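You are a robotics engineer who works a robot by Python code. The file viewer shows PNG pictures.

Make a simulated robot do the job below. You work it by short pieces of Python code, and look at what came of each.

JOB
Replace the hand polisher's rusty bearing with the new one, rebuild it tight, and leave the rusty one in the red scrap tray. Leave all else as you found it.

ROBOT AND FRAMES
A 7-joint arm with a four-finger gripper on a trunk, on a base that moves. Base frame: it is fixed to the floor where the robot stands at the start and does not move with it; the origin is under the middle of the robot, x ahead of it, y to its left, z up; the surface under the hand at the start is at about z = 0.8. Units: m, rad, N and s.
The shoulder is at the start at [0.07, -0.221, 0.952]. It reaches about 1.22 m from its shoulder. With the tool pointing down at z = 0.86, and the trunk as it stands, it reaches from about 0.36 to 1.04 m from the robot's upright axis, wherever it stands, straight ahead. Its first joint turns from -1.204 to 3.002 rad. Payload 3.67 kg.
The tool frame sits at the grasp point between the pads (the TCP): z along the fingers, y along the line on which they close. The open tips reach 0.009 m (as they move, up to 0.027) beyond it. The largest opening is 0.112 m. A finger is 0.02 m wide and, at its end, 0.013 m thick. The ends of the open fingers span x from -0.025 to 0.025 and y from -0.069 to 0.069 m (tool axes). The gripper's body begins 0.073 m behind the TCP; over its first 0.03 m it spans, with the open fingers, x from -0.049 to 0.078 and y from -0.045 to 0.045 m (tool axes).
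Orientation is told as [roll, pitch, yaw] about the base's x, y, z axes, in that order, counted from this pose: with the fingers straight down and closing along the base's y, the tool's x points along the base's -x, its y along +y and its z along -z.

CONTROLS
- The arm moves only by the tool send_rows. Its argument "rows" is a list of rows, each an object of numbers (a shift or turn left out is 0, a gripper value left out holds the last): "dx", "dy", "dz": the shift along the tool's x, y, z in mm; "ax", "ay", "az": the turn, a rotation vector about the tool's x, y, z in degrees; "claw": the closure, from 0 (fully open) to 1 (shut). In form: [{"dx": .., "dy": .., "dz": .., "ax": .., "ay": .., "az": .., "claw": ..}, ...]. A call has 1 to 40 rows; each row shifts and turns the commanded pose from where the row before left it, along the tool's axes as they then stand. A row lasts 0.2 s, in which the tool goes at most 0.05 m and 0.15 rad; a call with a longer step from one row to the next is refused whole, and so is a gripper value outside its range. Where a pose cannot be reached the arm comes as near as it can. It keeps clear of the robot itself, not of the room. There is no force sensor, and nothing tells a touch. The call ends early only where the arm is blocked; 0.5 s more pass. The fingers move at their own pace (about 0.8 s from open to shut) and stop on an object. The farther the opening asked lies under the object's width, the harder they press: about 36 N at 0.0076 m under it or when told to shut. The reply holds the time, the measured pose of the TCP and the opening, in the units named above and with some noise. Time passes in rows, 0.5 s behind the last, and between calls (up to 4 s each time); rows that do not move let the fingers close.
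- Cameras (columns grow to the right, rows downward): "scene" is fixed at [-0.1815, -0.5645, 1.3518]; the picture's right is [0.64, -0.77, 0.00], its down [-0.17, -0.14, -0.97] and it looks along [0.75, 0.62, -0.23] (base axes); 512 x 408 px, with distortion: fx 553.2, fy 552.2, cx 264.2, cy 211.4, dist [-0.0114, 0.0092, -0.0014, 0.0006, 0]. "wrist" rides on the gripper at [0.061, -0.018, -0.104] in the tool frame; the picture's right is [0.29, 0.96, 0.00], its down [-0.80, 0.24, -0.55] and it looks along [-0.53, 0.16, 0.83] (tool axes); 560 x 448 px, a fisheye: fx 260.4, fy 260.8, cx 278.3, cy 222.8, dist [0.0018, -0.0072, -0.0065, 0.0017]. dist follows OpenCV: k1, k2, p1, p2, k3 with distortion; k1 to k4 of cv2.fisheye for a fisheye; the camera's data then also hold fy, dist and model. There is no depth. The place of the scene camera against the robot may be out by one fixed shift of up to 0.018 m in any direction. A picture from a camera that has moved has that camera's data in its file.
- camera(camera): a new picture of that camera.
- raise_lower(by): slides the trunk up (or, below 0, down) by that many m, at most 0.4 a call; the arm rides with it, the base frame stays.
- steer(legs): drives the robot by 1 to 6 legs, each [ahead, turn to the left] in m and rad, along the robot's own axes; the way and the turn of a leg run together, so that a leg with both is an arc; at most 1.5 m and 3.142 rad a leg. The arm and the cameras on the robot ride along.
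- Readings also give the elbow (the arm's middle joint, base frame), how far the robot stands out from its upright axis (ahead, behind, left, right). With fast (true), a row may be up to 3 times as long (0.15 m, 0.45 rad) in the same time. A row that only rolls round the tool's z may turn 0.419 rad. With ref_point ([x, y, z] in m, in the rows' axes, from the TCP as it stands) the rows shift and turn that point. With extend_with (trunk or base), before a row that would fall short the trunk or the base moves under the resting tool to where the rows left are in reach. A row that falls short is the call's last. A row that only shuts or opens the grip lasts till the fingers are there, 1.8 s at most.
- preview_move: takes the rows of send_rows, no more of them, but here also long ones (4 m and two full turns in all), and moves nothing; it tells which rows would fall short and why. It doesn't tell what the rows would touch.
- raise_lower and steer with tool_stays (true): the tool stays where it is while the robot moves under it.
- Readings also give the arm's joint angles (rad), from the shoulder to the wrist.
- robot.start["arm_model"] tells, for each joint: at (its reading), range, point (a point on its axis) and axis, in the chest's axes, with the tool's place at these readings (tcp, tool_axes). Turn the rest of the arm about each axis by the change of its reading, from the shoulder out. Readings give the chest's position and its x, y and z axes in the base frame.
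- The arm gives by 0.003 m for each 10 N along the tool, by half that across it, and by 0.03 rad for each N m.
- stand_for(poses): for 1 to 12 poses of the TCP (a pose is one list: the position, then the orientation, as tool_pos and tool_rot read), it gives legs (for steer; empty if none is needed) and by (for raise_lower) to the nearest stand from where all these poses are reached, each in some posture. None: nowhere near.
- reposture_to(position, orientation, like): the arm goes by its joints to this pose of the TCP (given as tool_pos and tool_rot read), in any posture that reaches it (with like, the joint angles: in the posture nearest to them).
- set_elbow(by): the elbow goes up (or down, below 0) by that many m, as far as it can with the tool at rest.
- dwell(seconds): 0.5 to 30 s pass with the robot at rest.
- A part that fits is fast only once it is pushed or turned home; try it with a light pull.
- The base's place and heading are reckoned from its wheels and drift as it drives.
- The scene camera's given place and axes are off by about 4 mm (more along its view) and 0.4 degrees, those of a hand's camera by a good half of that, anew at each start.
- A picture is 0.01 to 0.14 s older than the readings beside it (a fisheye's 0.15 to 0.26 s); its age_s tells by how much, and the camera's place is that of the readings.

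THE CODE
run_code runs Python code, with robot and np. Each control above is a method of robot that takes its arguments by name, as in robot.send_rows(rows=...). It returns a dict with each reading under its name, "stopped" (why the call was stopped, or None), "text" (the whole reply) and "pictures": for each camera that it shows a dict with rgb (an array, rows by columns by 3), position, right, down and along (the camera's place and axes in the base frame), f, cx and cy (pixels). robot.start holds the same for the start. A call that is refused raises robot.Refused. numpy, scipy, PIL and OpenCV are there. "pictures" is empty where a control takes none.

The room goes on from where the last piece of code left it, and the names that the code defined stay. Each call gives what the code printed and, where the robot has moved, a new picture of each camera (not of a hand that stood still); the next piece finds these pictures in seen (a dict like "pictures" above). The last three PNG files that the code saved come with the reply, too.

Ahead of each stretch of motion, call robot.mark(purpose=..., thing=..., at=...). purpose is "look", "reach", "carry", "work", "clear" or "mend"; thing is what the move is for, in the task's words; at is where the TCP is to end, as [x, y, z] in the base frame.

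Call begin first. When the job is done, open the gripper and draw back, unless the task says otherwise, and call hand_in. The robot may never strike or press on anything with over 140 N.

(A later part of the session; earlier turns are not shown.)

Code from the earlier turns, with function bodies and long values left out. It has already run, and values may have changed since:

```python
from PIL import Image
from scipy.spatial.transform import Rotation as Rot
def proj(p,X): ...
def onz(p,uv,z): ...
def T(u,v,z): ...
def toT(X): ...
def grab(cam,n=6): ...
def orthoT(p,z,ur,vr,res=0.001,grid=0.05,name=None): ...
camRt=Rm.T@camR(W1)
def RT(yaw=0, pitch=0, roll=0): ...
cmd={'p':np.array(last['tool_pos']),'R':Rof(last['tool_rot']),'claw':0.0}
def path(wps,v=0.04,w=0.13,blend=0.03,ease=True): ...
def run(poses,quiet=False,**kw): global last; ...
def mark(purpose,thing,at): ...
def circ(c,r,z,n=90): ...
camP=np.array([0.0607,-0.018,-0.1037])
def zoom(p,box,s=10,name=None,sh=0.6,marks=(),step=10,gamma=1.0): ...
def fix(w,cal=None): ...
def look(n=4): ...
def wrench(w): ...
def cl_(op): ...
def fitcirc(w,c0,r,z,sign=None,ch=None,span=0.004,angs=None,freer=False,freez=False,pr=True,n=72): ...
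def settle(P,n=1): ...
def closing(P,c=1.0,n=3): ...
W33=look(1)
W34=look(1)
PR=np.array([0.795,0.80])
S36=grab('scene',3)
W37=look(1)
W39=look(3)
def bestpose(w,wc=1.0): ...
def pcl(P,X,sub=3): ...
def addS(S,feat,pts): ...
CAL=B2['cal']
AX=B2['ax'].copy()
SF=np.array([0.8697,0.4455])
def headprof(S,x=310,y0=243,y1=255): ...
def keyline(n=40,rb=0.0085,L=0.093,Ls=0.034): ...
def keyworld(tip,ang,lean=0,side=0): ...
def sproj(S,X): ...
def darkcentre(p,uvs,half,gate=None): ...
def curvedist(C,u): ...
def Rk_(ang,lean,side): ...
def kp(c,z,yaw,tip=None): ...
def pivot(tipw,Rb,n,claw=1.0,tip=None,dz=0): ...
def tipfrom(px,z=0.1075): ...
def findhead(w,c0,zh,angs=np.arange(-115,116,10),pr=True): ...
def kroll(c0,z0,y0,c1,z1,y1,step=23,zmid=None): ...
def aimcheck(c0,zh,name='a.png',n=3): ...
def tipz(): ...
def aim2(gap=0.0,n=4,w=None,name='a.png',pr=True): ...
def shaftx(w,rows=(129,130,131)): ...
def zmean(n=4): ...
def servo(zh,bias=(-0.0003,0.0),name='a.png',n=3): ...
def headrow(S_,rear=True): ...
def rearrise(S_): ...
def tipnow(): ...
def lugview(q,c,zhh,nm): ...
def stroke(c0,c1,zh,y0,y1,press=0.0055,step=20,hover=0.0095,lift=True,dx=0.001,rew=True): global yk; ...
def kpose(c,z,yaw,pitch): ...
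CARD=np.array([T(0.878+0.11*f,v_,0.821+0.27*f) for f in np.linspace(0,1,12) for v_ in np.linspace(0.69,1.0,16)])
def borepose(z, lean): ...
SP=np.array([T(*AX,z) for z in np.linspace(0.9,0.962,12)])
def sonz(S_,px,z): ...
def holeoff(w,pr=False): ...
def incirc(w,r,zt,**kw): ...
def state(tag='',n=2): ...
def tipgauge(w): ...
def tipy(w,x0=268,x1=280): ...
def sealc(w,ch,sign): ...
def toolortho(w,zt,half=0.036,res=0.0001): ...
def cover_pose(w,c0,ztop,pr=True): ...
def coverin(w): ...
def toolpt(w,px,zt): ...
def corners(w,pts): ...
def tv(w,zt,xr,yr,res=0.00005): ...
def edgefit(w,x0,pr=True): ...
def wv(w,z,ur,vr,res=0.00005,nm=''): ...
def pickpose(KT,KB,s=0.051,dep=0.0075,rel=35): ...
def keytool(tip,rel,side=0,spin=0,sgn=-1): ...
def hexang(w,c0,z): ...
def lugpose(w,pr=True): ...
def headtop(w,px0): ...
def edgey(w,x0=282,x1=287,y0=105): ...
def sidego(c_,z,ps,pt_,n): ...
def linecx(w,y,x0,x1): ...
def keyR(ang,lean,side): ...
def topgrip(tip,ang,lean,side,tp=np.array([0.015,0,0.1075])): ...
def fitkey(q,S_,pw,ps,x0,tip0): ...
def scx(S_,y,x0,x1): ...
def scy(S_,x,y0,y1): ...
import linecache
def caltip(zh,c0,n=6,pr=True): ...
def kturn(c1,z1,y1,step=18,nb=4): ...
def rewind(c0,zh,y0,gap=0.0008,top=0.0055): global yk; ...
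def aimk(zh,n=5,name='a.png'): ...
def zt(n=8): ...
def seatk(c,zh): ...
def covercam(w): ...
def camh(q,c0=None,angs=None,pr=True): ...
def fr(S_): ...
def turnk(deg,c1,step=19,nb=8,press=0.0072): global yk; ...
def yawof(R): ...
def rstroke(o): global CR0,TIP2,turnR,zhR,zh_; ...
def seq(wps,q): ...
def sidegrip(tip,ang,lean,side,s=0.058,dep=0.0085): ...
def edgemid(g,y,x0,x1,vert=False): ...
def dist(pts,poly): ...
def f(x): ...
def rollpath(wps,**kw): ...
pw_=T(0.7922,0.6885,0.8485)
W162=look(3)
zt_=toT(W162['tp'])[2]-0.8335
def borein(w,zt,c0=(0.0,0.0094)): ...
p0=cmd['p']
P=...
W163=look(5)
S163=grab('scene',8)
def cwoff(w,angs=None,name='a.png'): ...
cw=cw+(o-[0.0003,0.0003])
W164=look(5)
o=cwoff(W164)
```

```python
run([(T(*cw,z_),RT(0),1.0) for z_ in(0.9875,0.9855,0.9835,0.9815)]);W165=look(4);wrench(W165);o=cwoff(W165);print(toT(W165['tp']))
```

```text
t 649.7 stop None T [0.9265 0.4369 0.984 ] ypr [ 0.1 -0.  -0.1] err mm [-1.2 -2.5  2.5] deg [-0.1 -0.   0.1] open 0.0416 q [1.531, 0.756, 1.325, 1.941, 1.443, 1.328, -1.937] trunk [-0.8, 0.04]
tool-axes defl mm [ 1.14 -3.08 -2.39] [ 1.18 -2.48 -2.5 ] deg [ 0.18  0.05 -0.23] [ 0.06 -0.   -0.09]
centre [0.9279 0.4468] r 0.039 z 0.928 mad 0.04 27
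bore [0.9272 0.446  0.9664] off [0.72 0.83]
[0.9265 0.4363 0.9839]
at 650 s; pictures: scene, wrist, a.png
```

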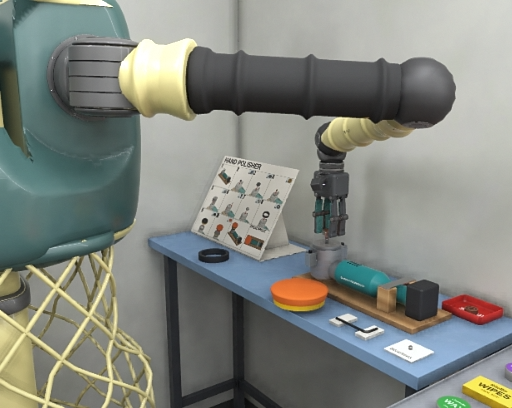

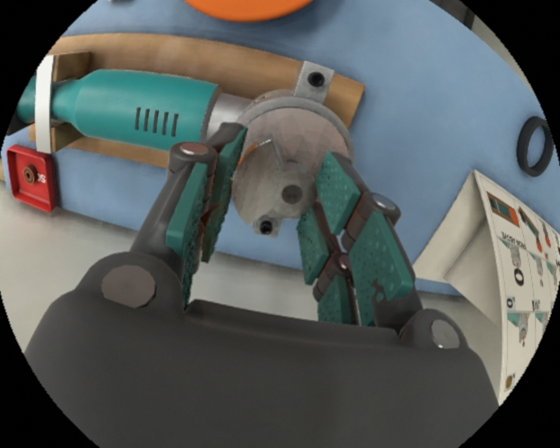

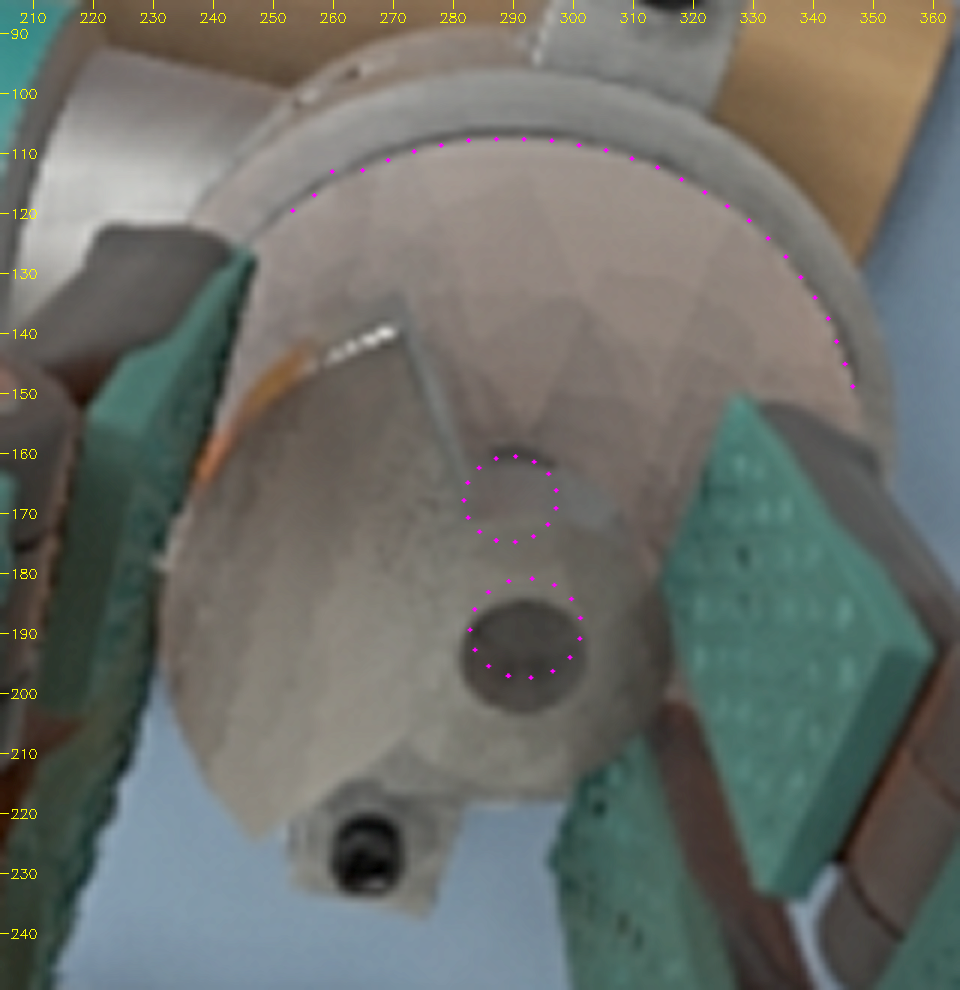

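```python
cw=cw+[0.0001,0.0]
mark('work','counterweight',T(*cw,0.957))
run(path([(T(*cw,0.959),RT(0),1.0,0.006),(T(*cw,0.9505),RT(0),1.0,0.003)],blend=0));W166=look(5);wrench(W166);S166=grab('scene',8);print(toT(W166['tp']),toT(fix(W37)['tp']))
Image.fromarray(np.hstack([zoom(w_,(205,85,365,260),5,gamma=0.8) for w_ in(W37,W166)])).save('a.png')
```

```text
t 651.5 stop None T [0.9247 0.4367 0.96  ] ypr [ 0.1 -0.  -0.1] err mm [-3.1 -2.6  9.5] deg [-0.1 -0.   0.1] open 0.0408 q [1.48, 0.747, 1.325, 1.918, 1.398, 1.309, -1.939] trunk [-0.8, 0.04]
tool-axes defl mm [ 0.64 -1.98 -8.77] [ 3.09 -2.63 -9.5 ] deg [ 0.34 -0.08 -0.19] [ 0.11 -0.   -0.15]
[0.9271 0.4374 0.9593] [0.9263 0.4369 0.9575]
at 652 s; pictures: scene, wrist, a.png
```

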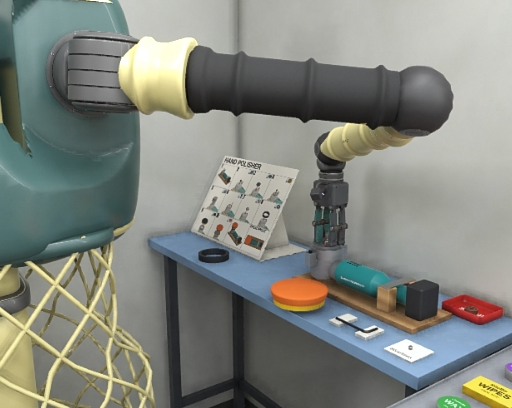

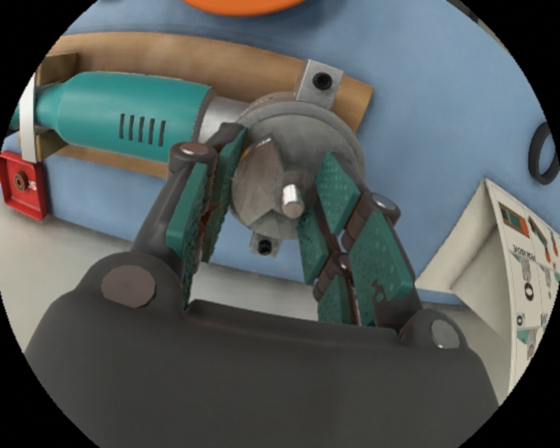

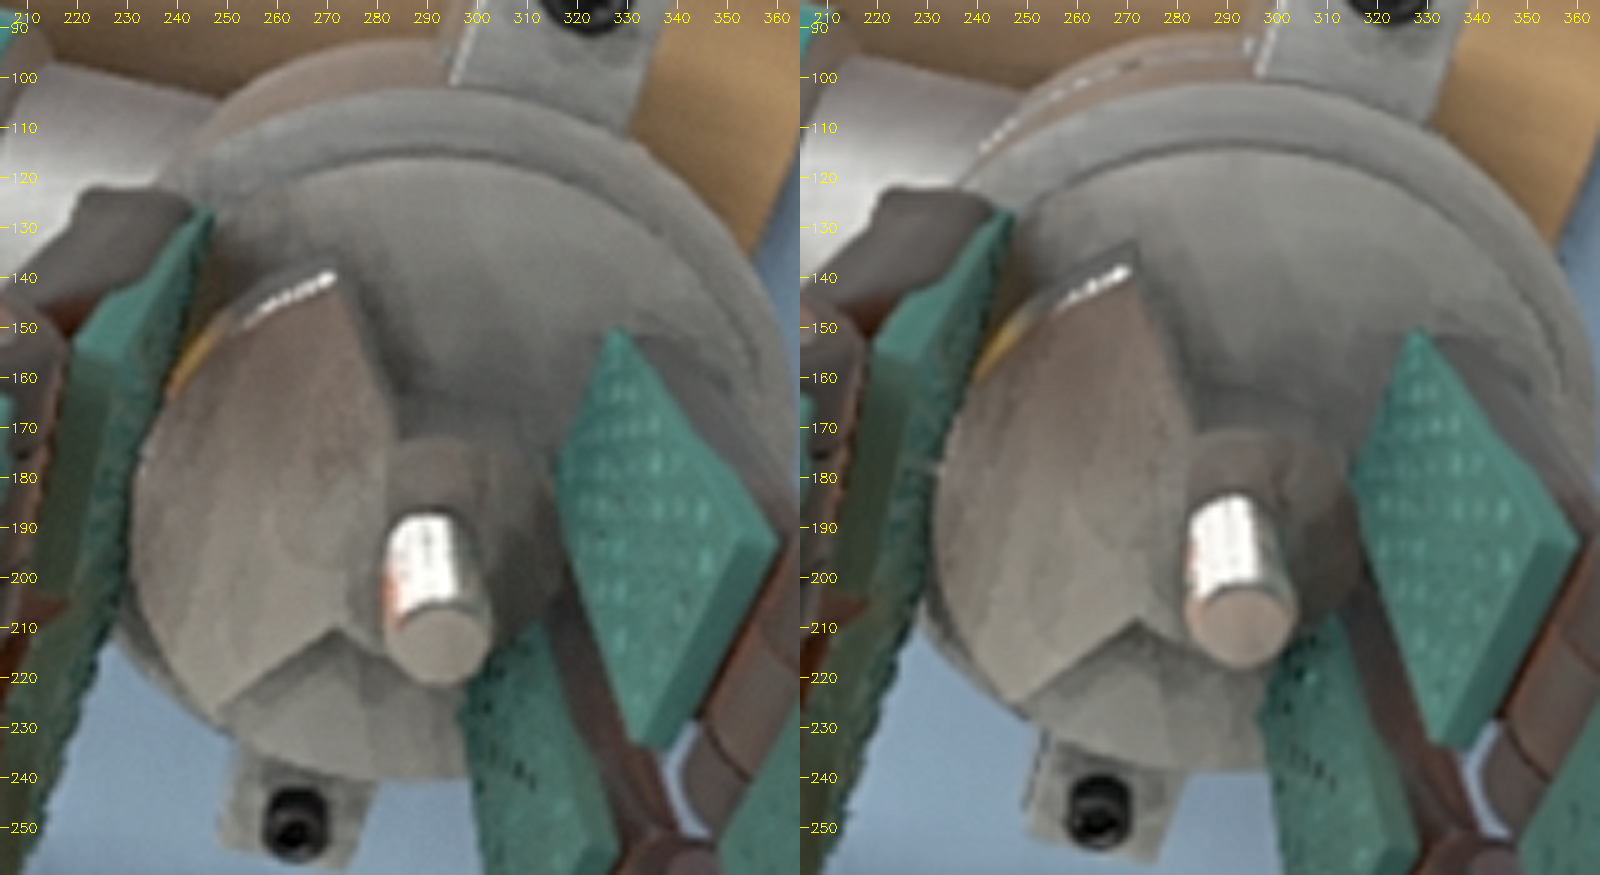

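```python
mark('clear','counterweight',T(*cw,1.0))
c1_=cl_(0.058);p0=T(*cw,0.9565)
run([(T(*cw,0.9545),RT(0),1.0),(p0,RT(0),1.0),(p0,RT(0),c1_),(p0,RT(0),c1_),(p0,RT(0),c1_)],quiet=True)
P=path([(T(*cw,0.995),RT(0),c1_,0.02),(T(0.90,0.50,1.008),RT(0),cl_(0.07)),(T(0.82,0.66,0.975),RT(0),cl_(0.095)),(T(0.795,0.795,0.92),RT(0),0.0),(T(0.795,0.801,0.885),RT(0),None,0.02)],v=0.045,blend=0.025)
print(min(pcl(P,CARD)),pcl(P,SP)[:7])
mark('reach','black ring',T(*PR,0.839))
run(settle(P,2));W167=look(4);q=bestpose(W167,0.5);S167=grab('scene',10)
b=fitcirc(q,(0.793,0.80),0.047,0.839,span=0.004,sign=1,freer=True,angs=np.r_[130:230:5,-40:40:5])
orthoT(q,0.839,(0.73,0.86),(0.735,0.865),0.00014,0.01,'a.png')
Image.fromarray(np.hstack([zoom(s_,(308,226,348,254),20,gamma=0.8,step=5) for s_ in(S36,S167)])).save('s.png')
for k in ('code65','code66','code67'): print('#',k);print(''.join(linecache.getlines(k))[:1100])
```

```text
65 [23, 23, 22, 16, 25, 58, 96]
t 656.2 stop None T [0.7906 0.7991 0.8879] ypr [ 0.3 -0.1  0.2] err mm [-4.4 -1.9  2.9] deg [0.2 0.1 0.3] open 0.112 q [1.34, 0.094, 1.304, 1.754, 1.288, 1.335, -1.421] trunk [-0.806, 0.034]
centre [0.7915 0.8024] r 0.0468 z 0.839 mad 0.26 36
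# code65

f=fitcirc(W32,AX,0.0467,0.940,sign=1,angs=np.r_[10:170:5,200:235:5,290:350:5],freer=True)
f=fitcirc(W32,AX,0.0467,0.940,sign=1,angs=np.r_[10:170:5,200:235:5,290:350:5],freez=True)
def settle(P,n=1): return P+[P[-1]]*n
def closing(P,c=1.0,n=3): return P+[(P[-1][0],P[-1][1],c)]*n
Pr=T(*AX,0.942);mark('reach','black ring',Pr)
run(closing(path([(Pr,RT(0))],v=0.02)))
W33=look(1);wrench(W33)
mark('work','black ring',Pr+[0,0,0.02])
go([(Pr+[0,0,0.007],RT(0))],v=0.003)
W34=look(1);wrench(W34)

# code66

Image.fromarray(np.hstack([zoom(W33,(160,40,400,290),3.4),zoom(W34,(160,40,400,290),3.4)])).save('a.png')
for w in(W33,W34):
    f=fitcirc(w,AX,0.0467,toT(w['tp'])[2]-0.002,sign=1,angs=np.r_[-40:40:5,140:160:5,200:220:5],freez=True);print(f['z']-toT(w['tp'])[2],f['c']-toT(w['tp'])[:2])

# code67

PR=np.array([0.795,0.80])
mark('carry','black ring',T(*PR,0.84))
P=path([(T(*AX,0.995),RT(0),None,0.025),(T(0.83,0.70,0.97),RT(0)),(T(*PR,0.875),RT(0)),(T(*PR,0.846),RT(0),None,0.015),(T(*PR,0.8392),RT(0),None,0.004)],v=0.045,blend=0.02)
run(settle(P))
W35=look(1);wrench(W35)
at 656 s; pictures: scene, wrist, a.png, s.png
```

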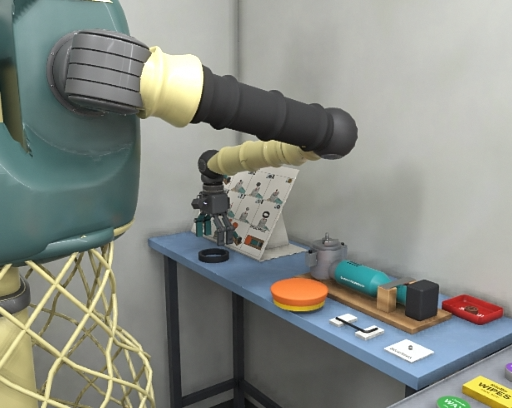

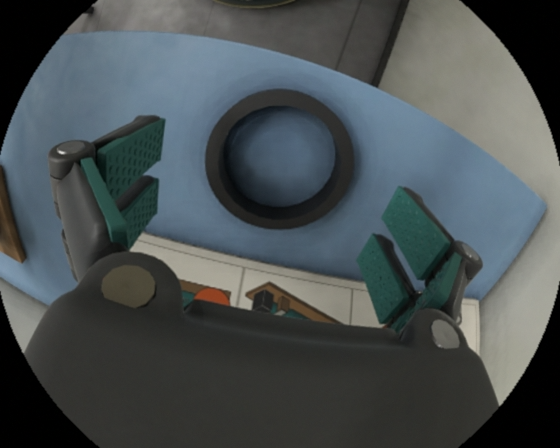

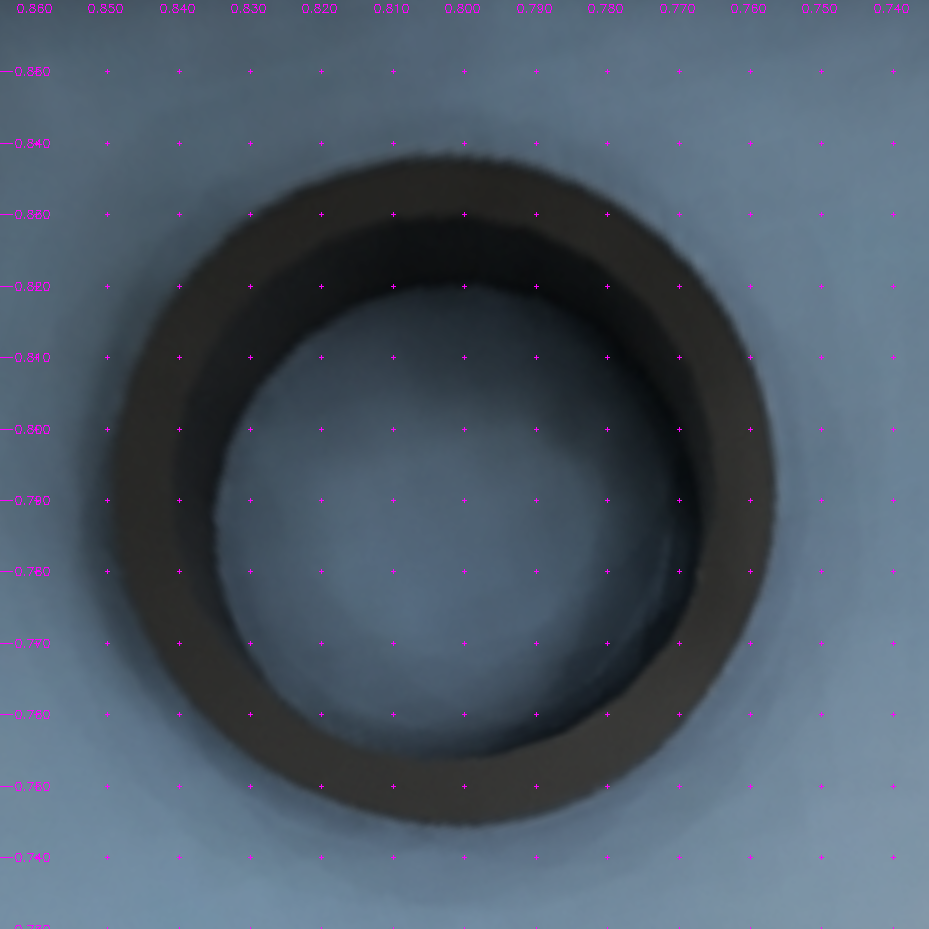

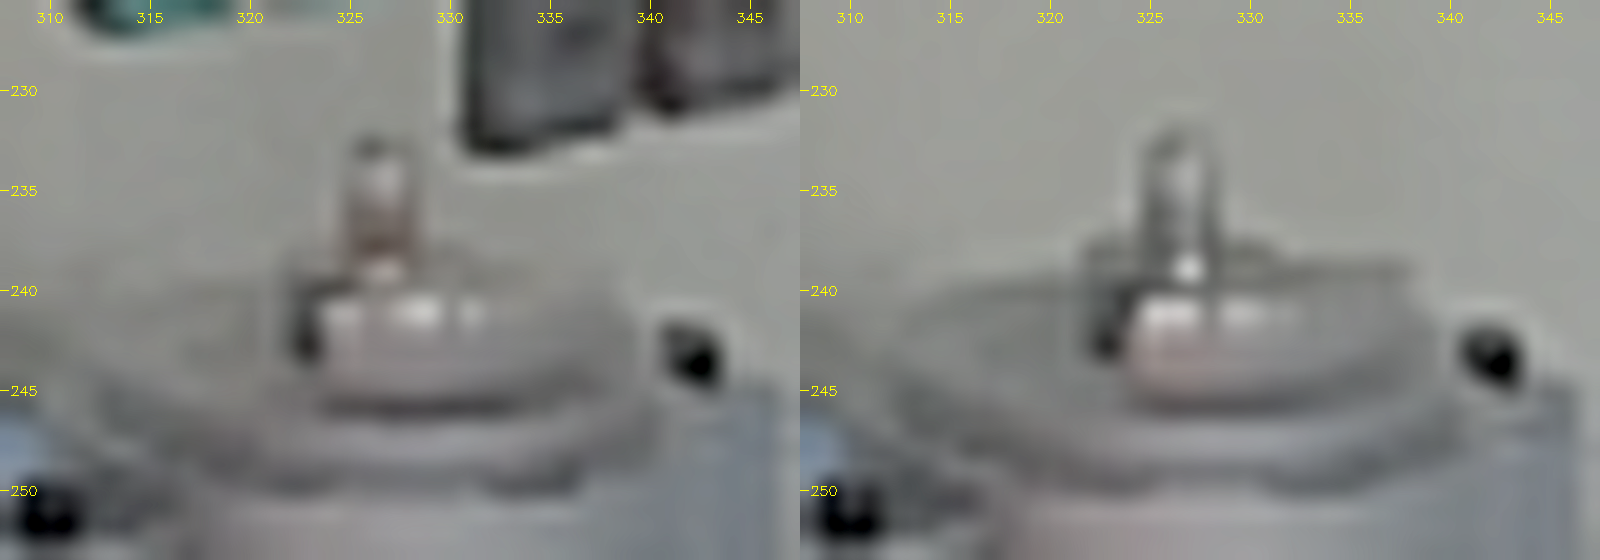

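```python
pr_=T(0.7946,0.8036,0.8385)
run(closing(path([(pr_,RT(0),0.0,0.018)]),n=3));W168=look(3);wrench(W168)
angR=np.r_[-40:40:5,140:160:5,200:220:5]
for n in('W33','W34','W35','W168'):
    w=globals()[n];print(n,incirc(w,0.0467,0.002,sign=1,angs=np.r_[-40:41:5,135:226:5],freez=True),toT(w['tp']))
Image.fromarray(np.hstack([zoom(w,(160,60,400,320),3.4,gamma=0.7) for w in (W34,W168)])).save('a.png')
```

```text
t 658.5 stop None T [0.7914 0.8015 0.8417] ypr [ 0.3 -0.1  0.2] err mm [-3.2 -2.1  3.2] deg [0.2 0.1 0.3] open 0.0927 q [1.3, 0.08, 1.269, 1.707, 1.251, 1.295, -1.433] trunk [-0.8, 0.04]
tool-axes defl mm [ 1.49 -2.98 -2.79] [ 3.25 -2.1  -3.2 ] deg [-0.09  0.23 -0.37] [-0.23  0.12 -0.32]
W33 (array([-1.56, -0.05]), np.float64(-0.0001), 0.0467) [0.927  0.446  0.9421]
W34 (array([-1.57, -0.06]), np.float64(-0.0001), 0.0467) [0.9283 0.4465 0.9486]
W35 (array([-1.84, -0.26]), np.float64(-0.0004), 0.0467) [0.7952 0.7998 0.8393]
W168 (array([-1.57, -0.26]), np.float64(0.0009), 0.0467) [0.7931 0.8006 0.8413]
at 659 s; pictures: scene, wrist, a.png
```

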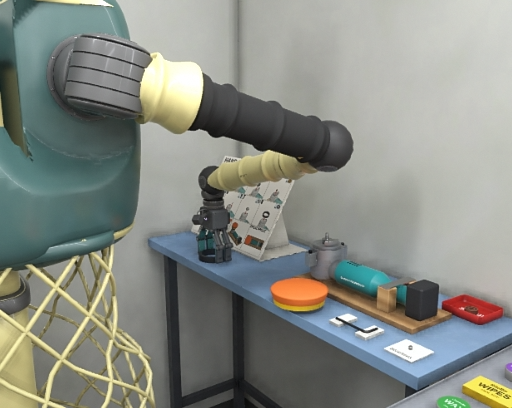

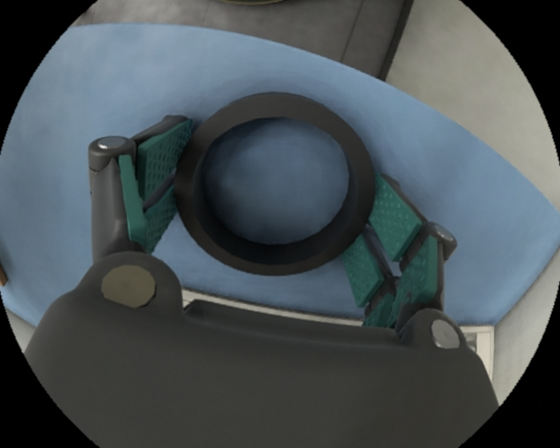

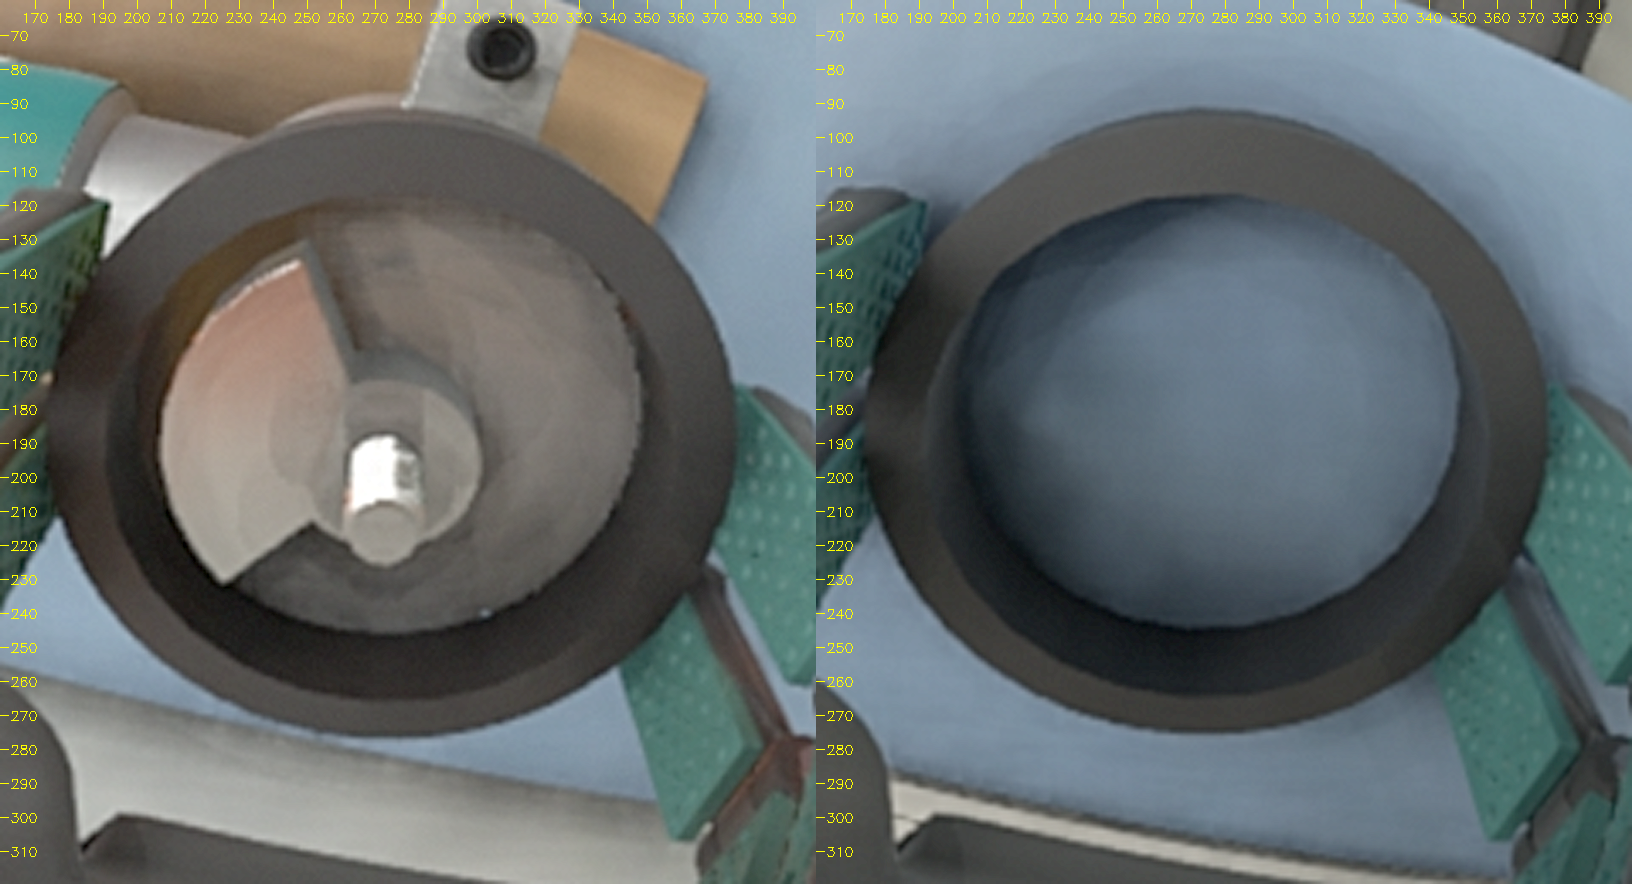

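```python
cr=np.array([0.9278,0.4478]);p0=cmd['p']
P=path([(p0+[0,0,0.035],RT(0),1.0,0.022),(T(0.82,0.68,0.965),RT(0)),(T(0.895,0.515,1.003),RT(0)),(T(*cr,1.0),RT(0),None,0.025),(T(*cr,0.965),RT(0),None,0.018),(T(*cr,0.951),RT(0),None,0.008)],v=0.045,blend=0.018)
print(min(pcl(P,CARD)),[toT(p).round(3).tolist() for p,R,c_ in P][7:])
mark('carry','black ring',T(*cr,0.943))
run(settle(P,2));W169=look(5);S169=grab('scene',6)
def rigid(w,p=T(0.9267,0.4456,0.95),R=RT(0)):
    q=dict(w);q['tp']=p;q['tR']=R;q['position']=p+R@(camP+CAL['dp']);M=R@Rot.from_rotvec(CAL['dr']).as_matrix()@camRt;q['right'],q['down'],q['along']=M.T;return q
def ringoff(w,name=None):
    q=rigid(w,T(0.9267,0.4456,toT(w['tp'])[2]))
    a=fitcirc(q,toT(onz(q,proj(w,T(0.9275,0.4465,0.959)),0.959))[:2],0.0045,0.959,span=0.002,pr=False,freer=True)
    h=fitcirc(q,a['c'],0.013,0.940,span=0.002,pr=False,sign=-1,angs=np.arange(-10,110,6))
    s_=fitcirc(q,a['c']+[-0.057,0],0.0049,0.9213,span=0.0025,pr=False,sign=1,angs=np.arange(-100,101,10))
    print('z',round(toT(w['tp'])[2],4),'tip',np.round((a['c']-AX)*1000,2),round(a['r'],4),'hub',np.round((h['c']-AX)*1000,2),'screw',np.round((s_['c']-SF)*1000,2))
    return zoom(w,(200,50,360,250),5,name,gamma=0.75,marks=list(a['E'][::3])+list(h['E'])+list(s_['E']))
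Image.fromarray(np.hstack([ringoff(w) for w in(W33,W34,W169)])).save('a.png')
```

```text
57 [[0.863, 0.585, 0.987], [0.881, 0.545, 0.996], [0.898, 0.509, 1.002], [0.909, 0.487, 1.002], [0.919, 0.465, 1.001], [0.927, 0.45, 0.994], [0.928, 0.448, 0.978], [0.928, 0.448, 0.963], [0.928, 0.448, 0.955], [0.928, 0.448, 0.951]]
t 662.7 stop None T [0.9261 0.4466 0.9531] ypr [ 0.3 -0.1  0.2] err mm [-1.7 -1.2  2.1] deg [0.2 0.1 0.3] open 0.0927 q [1.497, 0.73, 1.307, 1.918, 1.412, 1.295, -1.927] trunk [-0.8, 0.04]
z 0.9421 tip [-0.83  0.19] 0.0046 hub [1.32 1.15] screw [-1.09 -0.08]
z 0.9486 tip [-0.88 -0.69] 0.0046 hub [1.13 0.1 ] screw [-1.04 -0.88]
z 0.953 tip [-0.37 -1.06] 0.0045 hub [2.16 0.1 ] screw [ 0.01 -1.26]
at 663 s; pictures: scene, wrist
```

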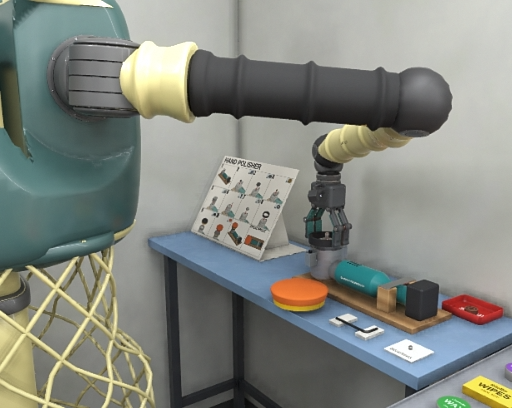

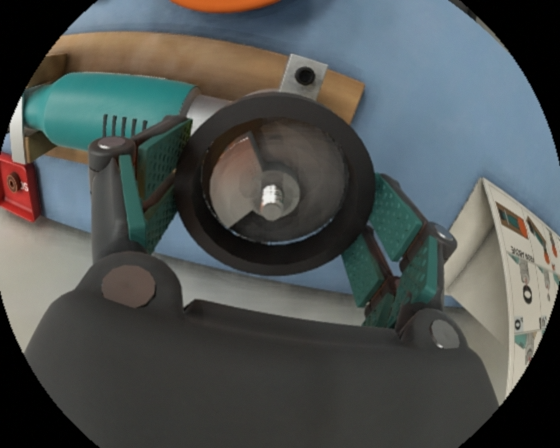

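```python
cr=cr+[0.0008,-0.001]
mark('work','black ring',T(*cr,0.943))
run([(T(*cr,z_),RT(0),1.0) for z_ in(0.9495,0.948,0.946,0.944,0.9425)]);W170=look(4);wrench(W170)
Image.fromarray(np.hstack([ringoff(w) for w in(W33,W170)])).save('a.png')
```

```text
t 664.1 stop None T [0.9274 0.4465 0.9449] ypr [ 0.3 -0.2  0.2] err mm [-1.2 -0.3  2.4] deg [0.2 0.2 0.3] open 0.0927 q [1.466, 0.731, 1.323, 1.904, 1.393, 1.297, -1.937] trunk [-0.8, 0.04]
tool-axes defl mm [ 1.04 -1.61 -2.92] [ 1.25 -0.31 -2.4 ] deg [-0.04  0.27 -0.41] [-0.23  0.23 -0.32]
z 0.9421 tip [-0.83  0.19] 0.0046 hub [1.32 1.15] screw [-1.09 -0.08]
z 0.9454 tip [-2.01  0.15] 0.0045 hub [0.56 1.21] screw [-0.93 -0.09]
at 664 s; pictures: scene, wrist, a.png
```

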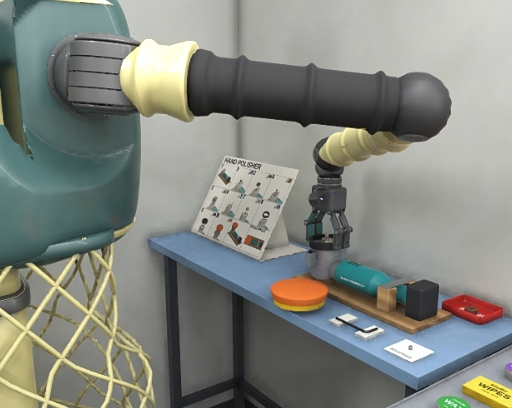

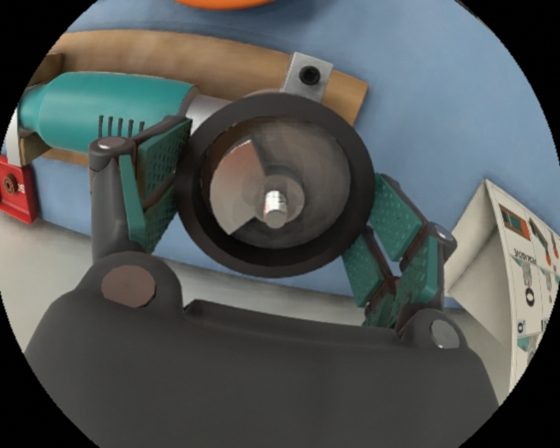

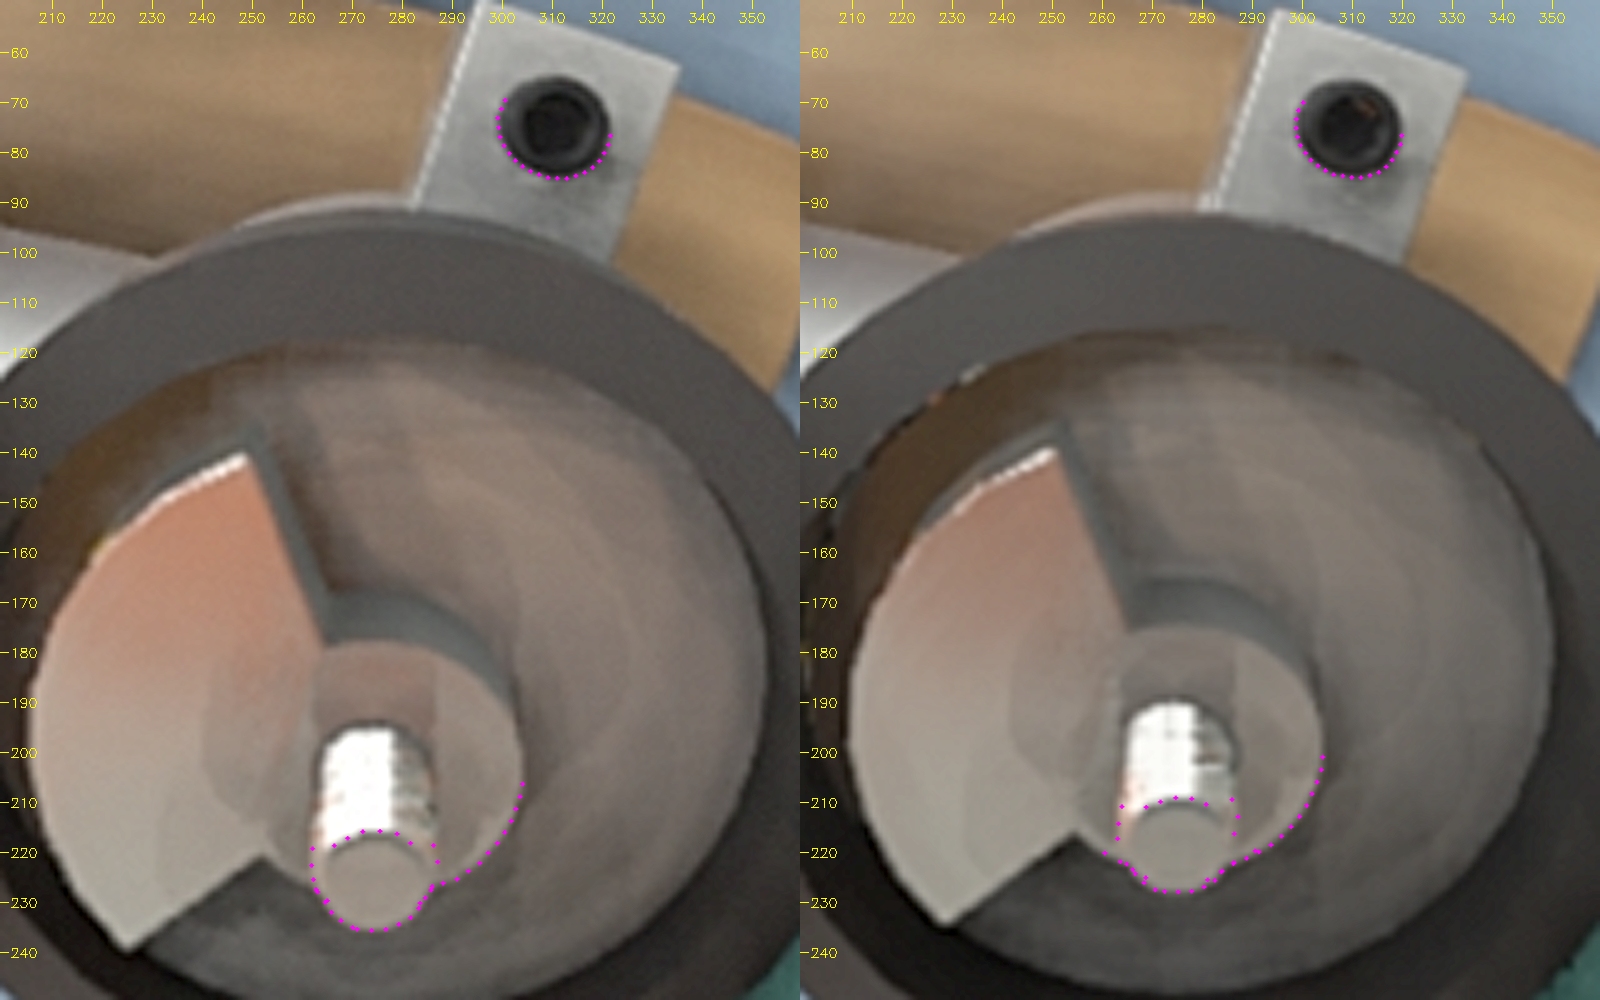

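```python
for n in('W168','W169','W170'):
    w=globals()[n];print(n,incirc(w,0.0467,0.002,sign=1,angs=np.r_[-40:41:5,135:226:5],freez=True),incirc(w,0.0467,0.002,sign=1,angs=np.r_[-40:41:5]),incirc(w,0.0467,0.002,sign=1,angs=np.r_[135:226:5]))
S170=grab('scene',8)
Image.fromarray(np.hstack([zoom(w,(160,60,400,320),3.4,gamma=0.6) for w in (W169,W170)])).save('a.png')
Image.fromarray(np.hstack([zoom(s_,(300,222,356,258),15,gamma=0.7,step=5) for s_ in(S169,S170)])).save('s.png')
```

```text
W168 (array([-1.57, -0.26]), np.float64(0.0009), 0.0467) (array([-0.37,  0.09]), 0.002, 0.0467) (array([-2.09, -1.08]), 0.002, 0.0467)
W169 (array([-1.32, -0.18]), np.float64(0.0011), 0.0467) (array([-0.39,  0.07]), 0.002, 0.0467) (array([-1.35, -0.22]), 0.002, 0.0467)
W170 (array([-1.91, -0.6 ]), np.float64(-0.001), 0.0467) (array([1.3 , 0.25]), 0.002, 0.0467) (array([-1.98, -0.73]), 0.002, 0.0467)
at 664 s; pictures: a.png, s.png
```

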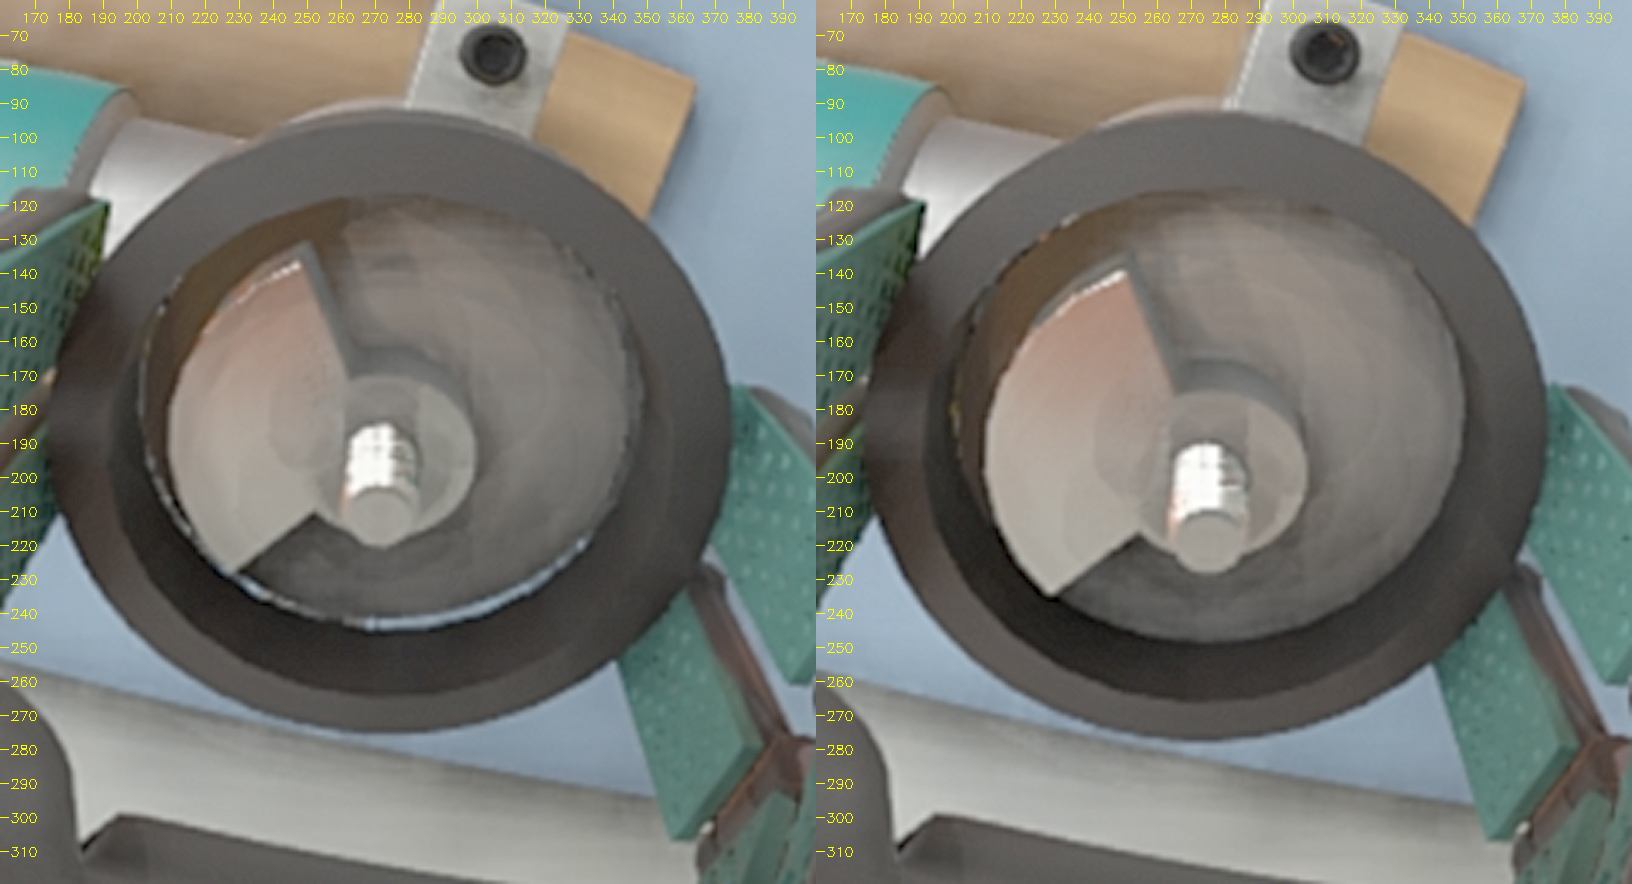

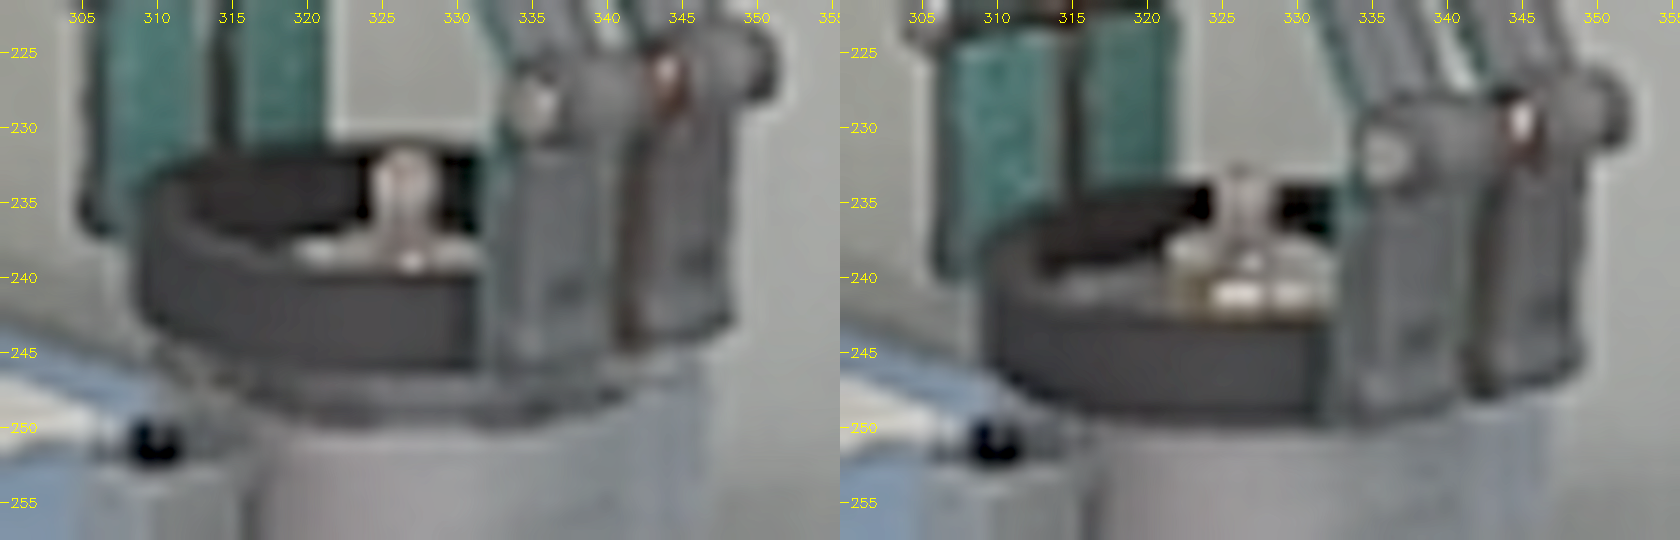

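```python
cr=cr+[0.0014,0.0002]
run([(T(*(cr-[0.0006,0]),0.9427),RT(0),1.0),(T(*cr,0.9427),RT(0),1.0),(T(*cr,0.9415),RT(0),1.0),(T(*cr,0.940),RT(0),1.0)]);W171=look(4);wrench(W171);S171=grab('scene',8)
def ringtilt(w): print(incirc(w,0.0467,0.002,sign=1,angs=np.r_[-40:41:5,135:226:5],freez=True),incirc(w,0.0467,0.002,sign=1,angs=np.r_[-40:41:5])[0],incirc(w,0.0467,0.002,sign=1,angs=np.r_[135:226:5])[0])
ringtilt(W33);ringtilt(W171);ringoff(W171)
Image.fromarray(np.hstack([zoom(w,(160,60,400,320),3.4,gamma=0.6) for w in (W33,W171)])).save('a.png')
Image.fromarray(np.hstack([zoom(s_,(300,222,356,258),15,gamma=0.7,step=5) for s_ in(S170,S171)])).save('s.png')
```

```text
t 665.1 stop None T [0.9291 0.4467 0.9438] ypr [ 0.3 -0.6  0.3] err mm [-0.9 -0.3  3.8] deg [0.3 0.6 0.3] open 0.0927 q [1.464, 0.728, 1.321, 1.897, 1.398, 1.295, -1.943] trunk [-0.8, 0.04]
tool-axes defl mm [ 2.33 -1.45 -4.29] [ 0.86 -0.26 -3.8 ] deg [-0.12  0.53 -0.37] [-0.28  0.57 -0.32]
(array([-1.56, -0.05]), np.float64(-0.0001), 0.0467) [0.64 0.4 ] [-1.59  0.18]
(array([-1.94, -0.73]), np.float64(-0.0011), 0.0467) [1.29 0.23] [-2.   -0.77]
z 0.9443 tip [-2.46  0.05] 0.0046 hub [0.26 1.02] screw [-1.58 -0.45]
at 665 s; pictures: scene, wrist, a.png, s.png
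```

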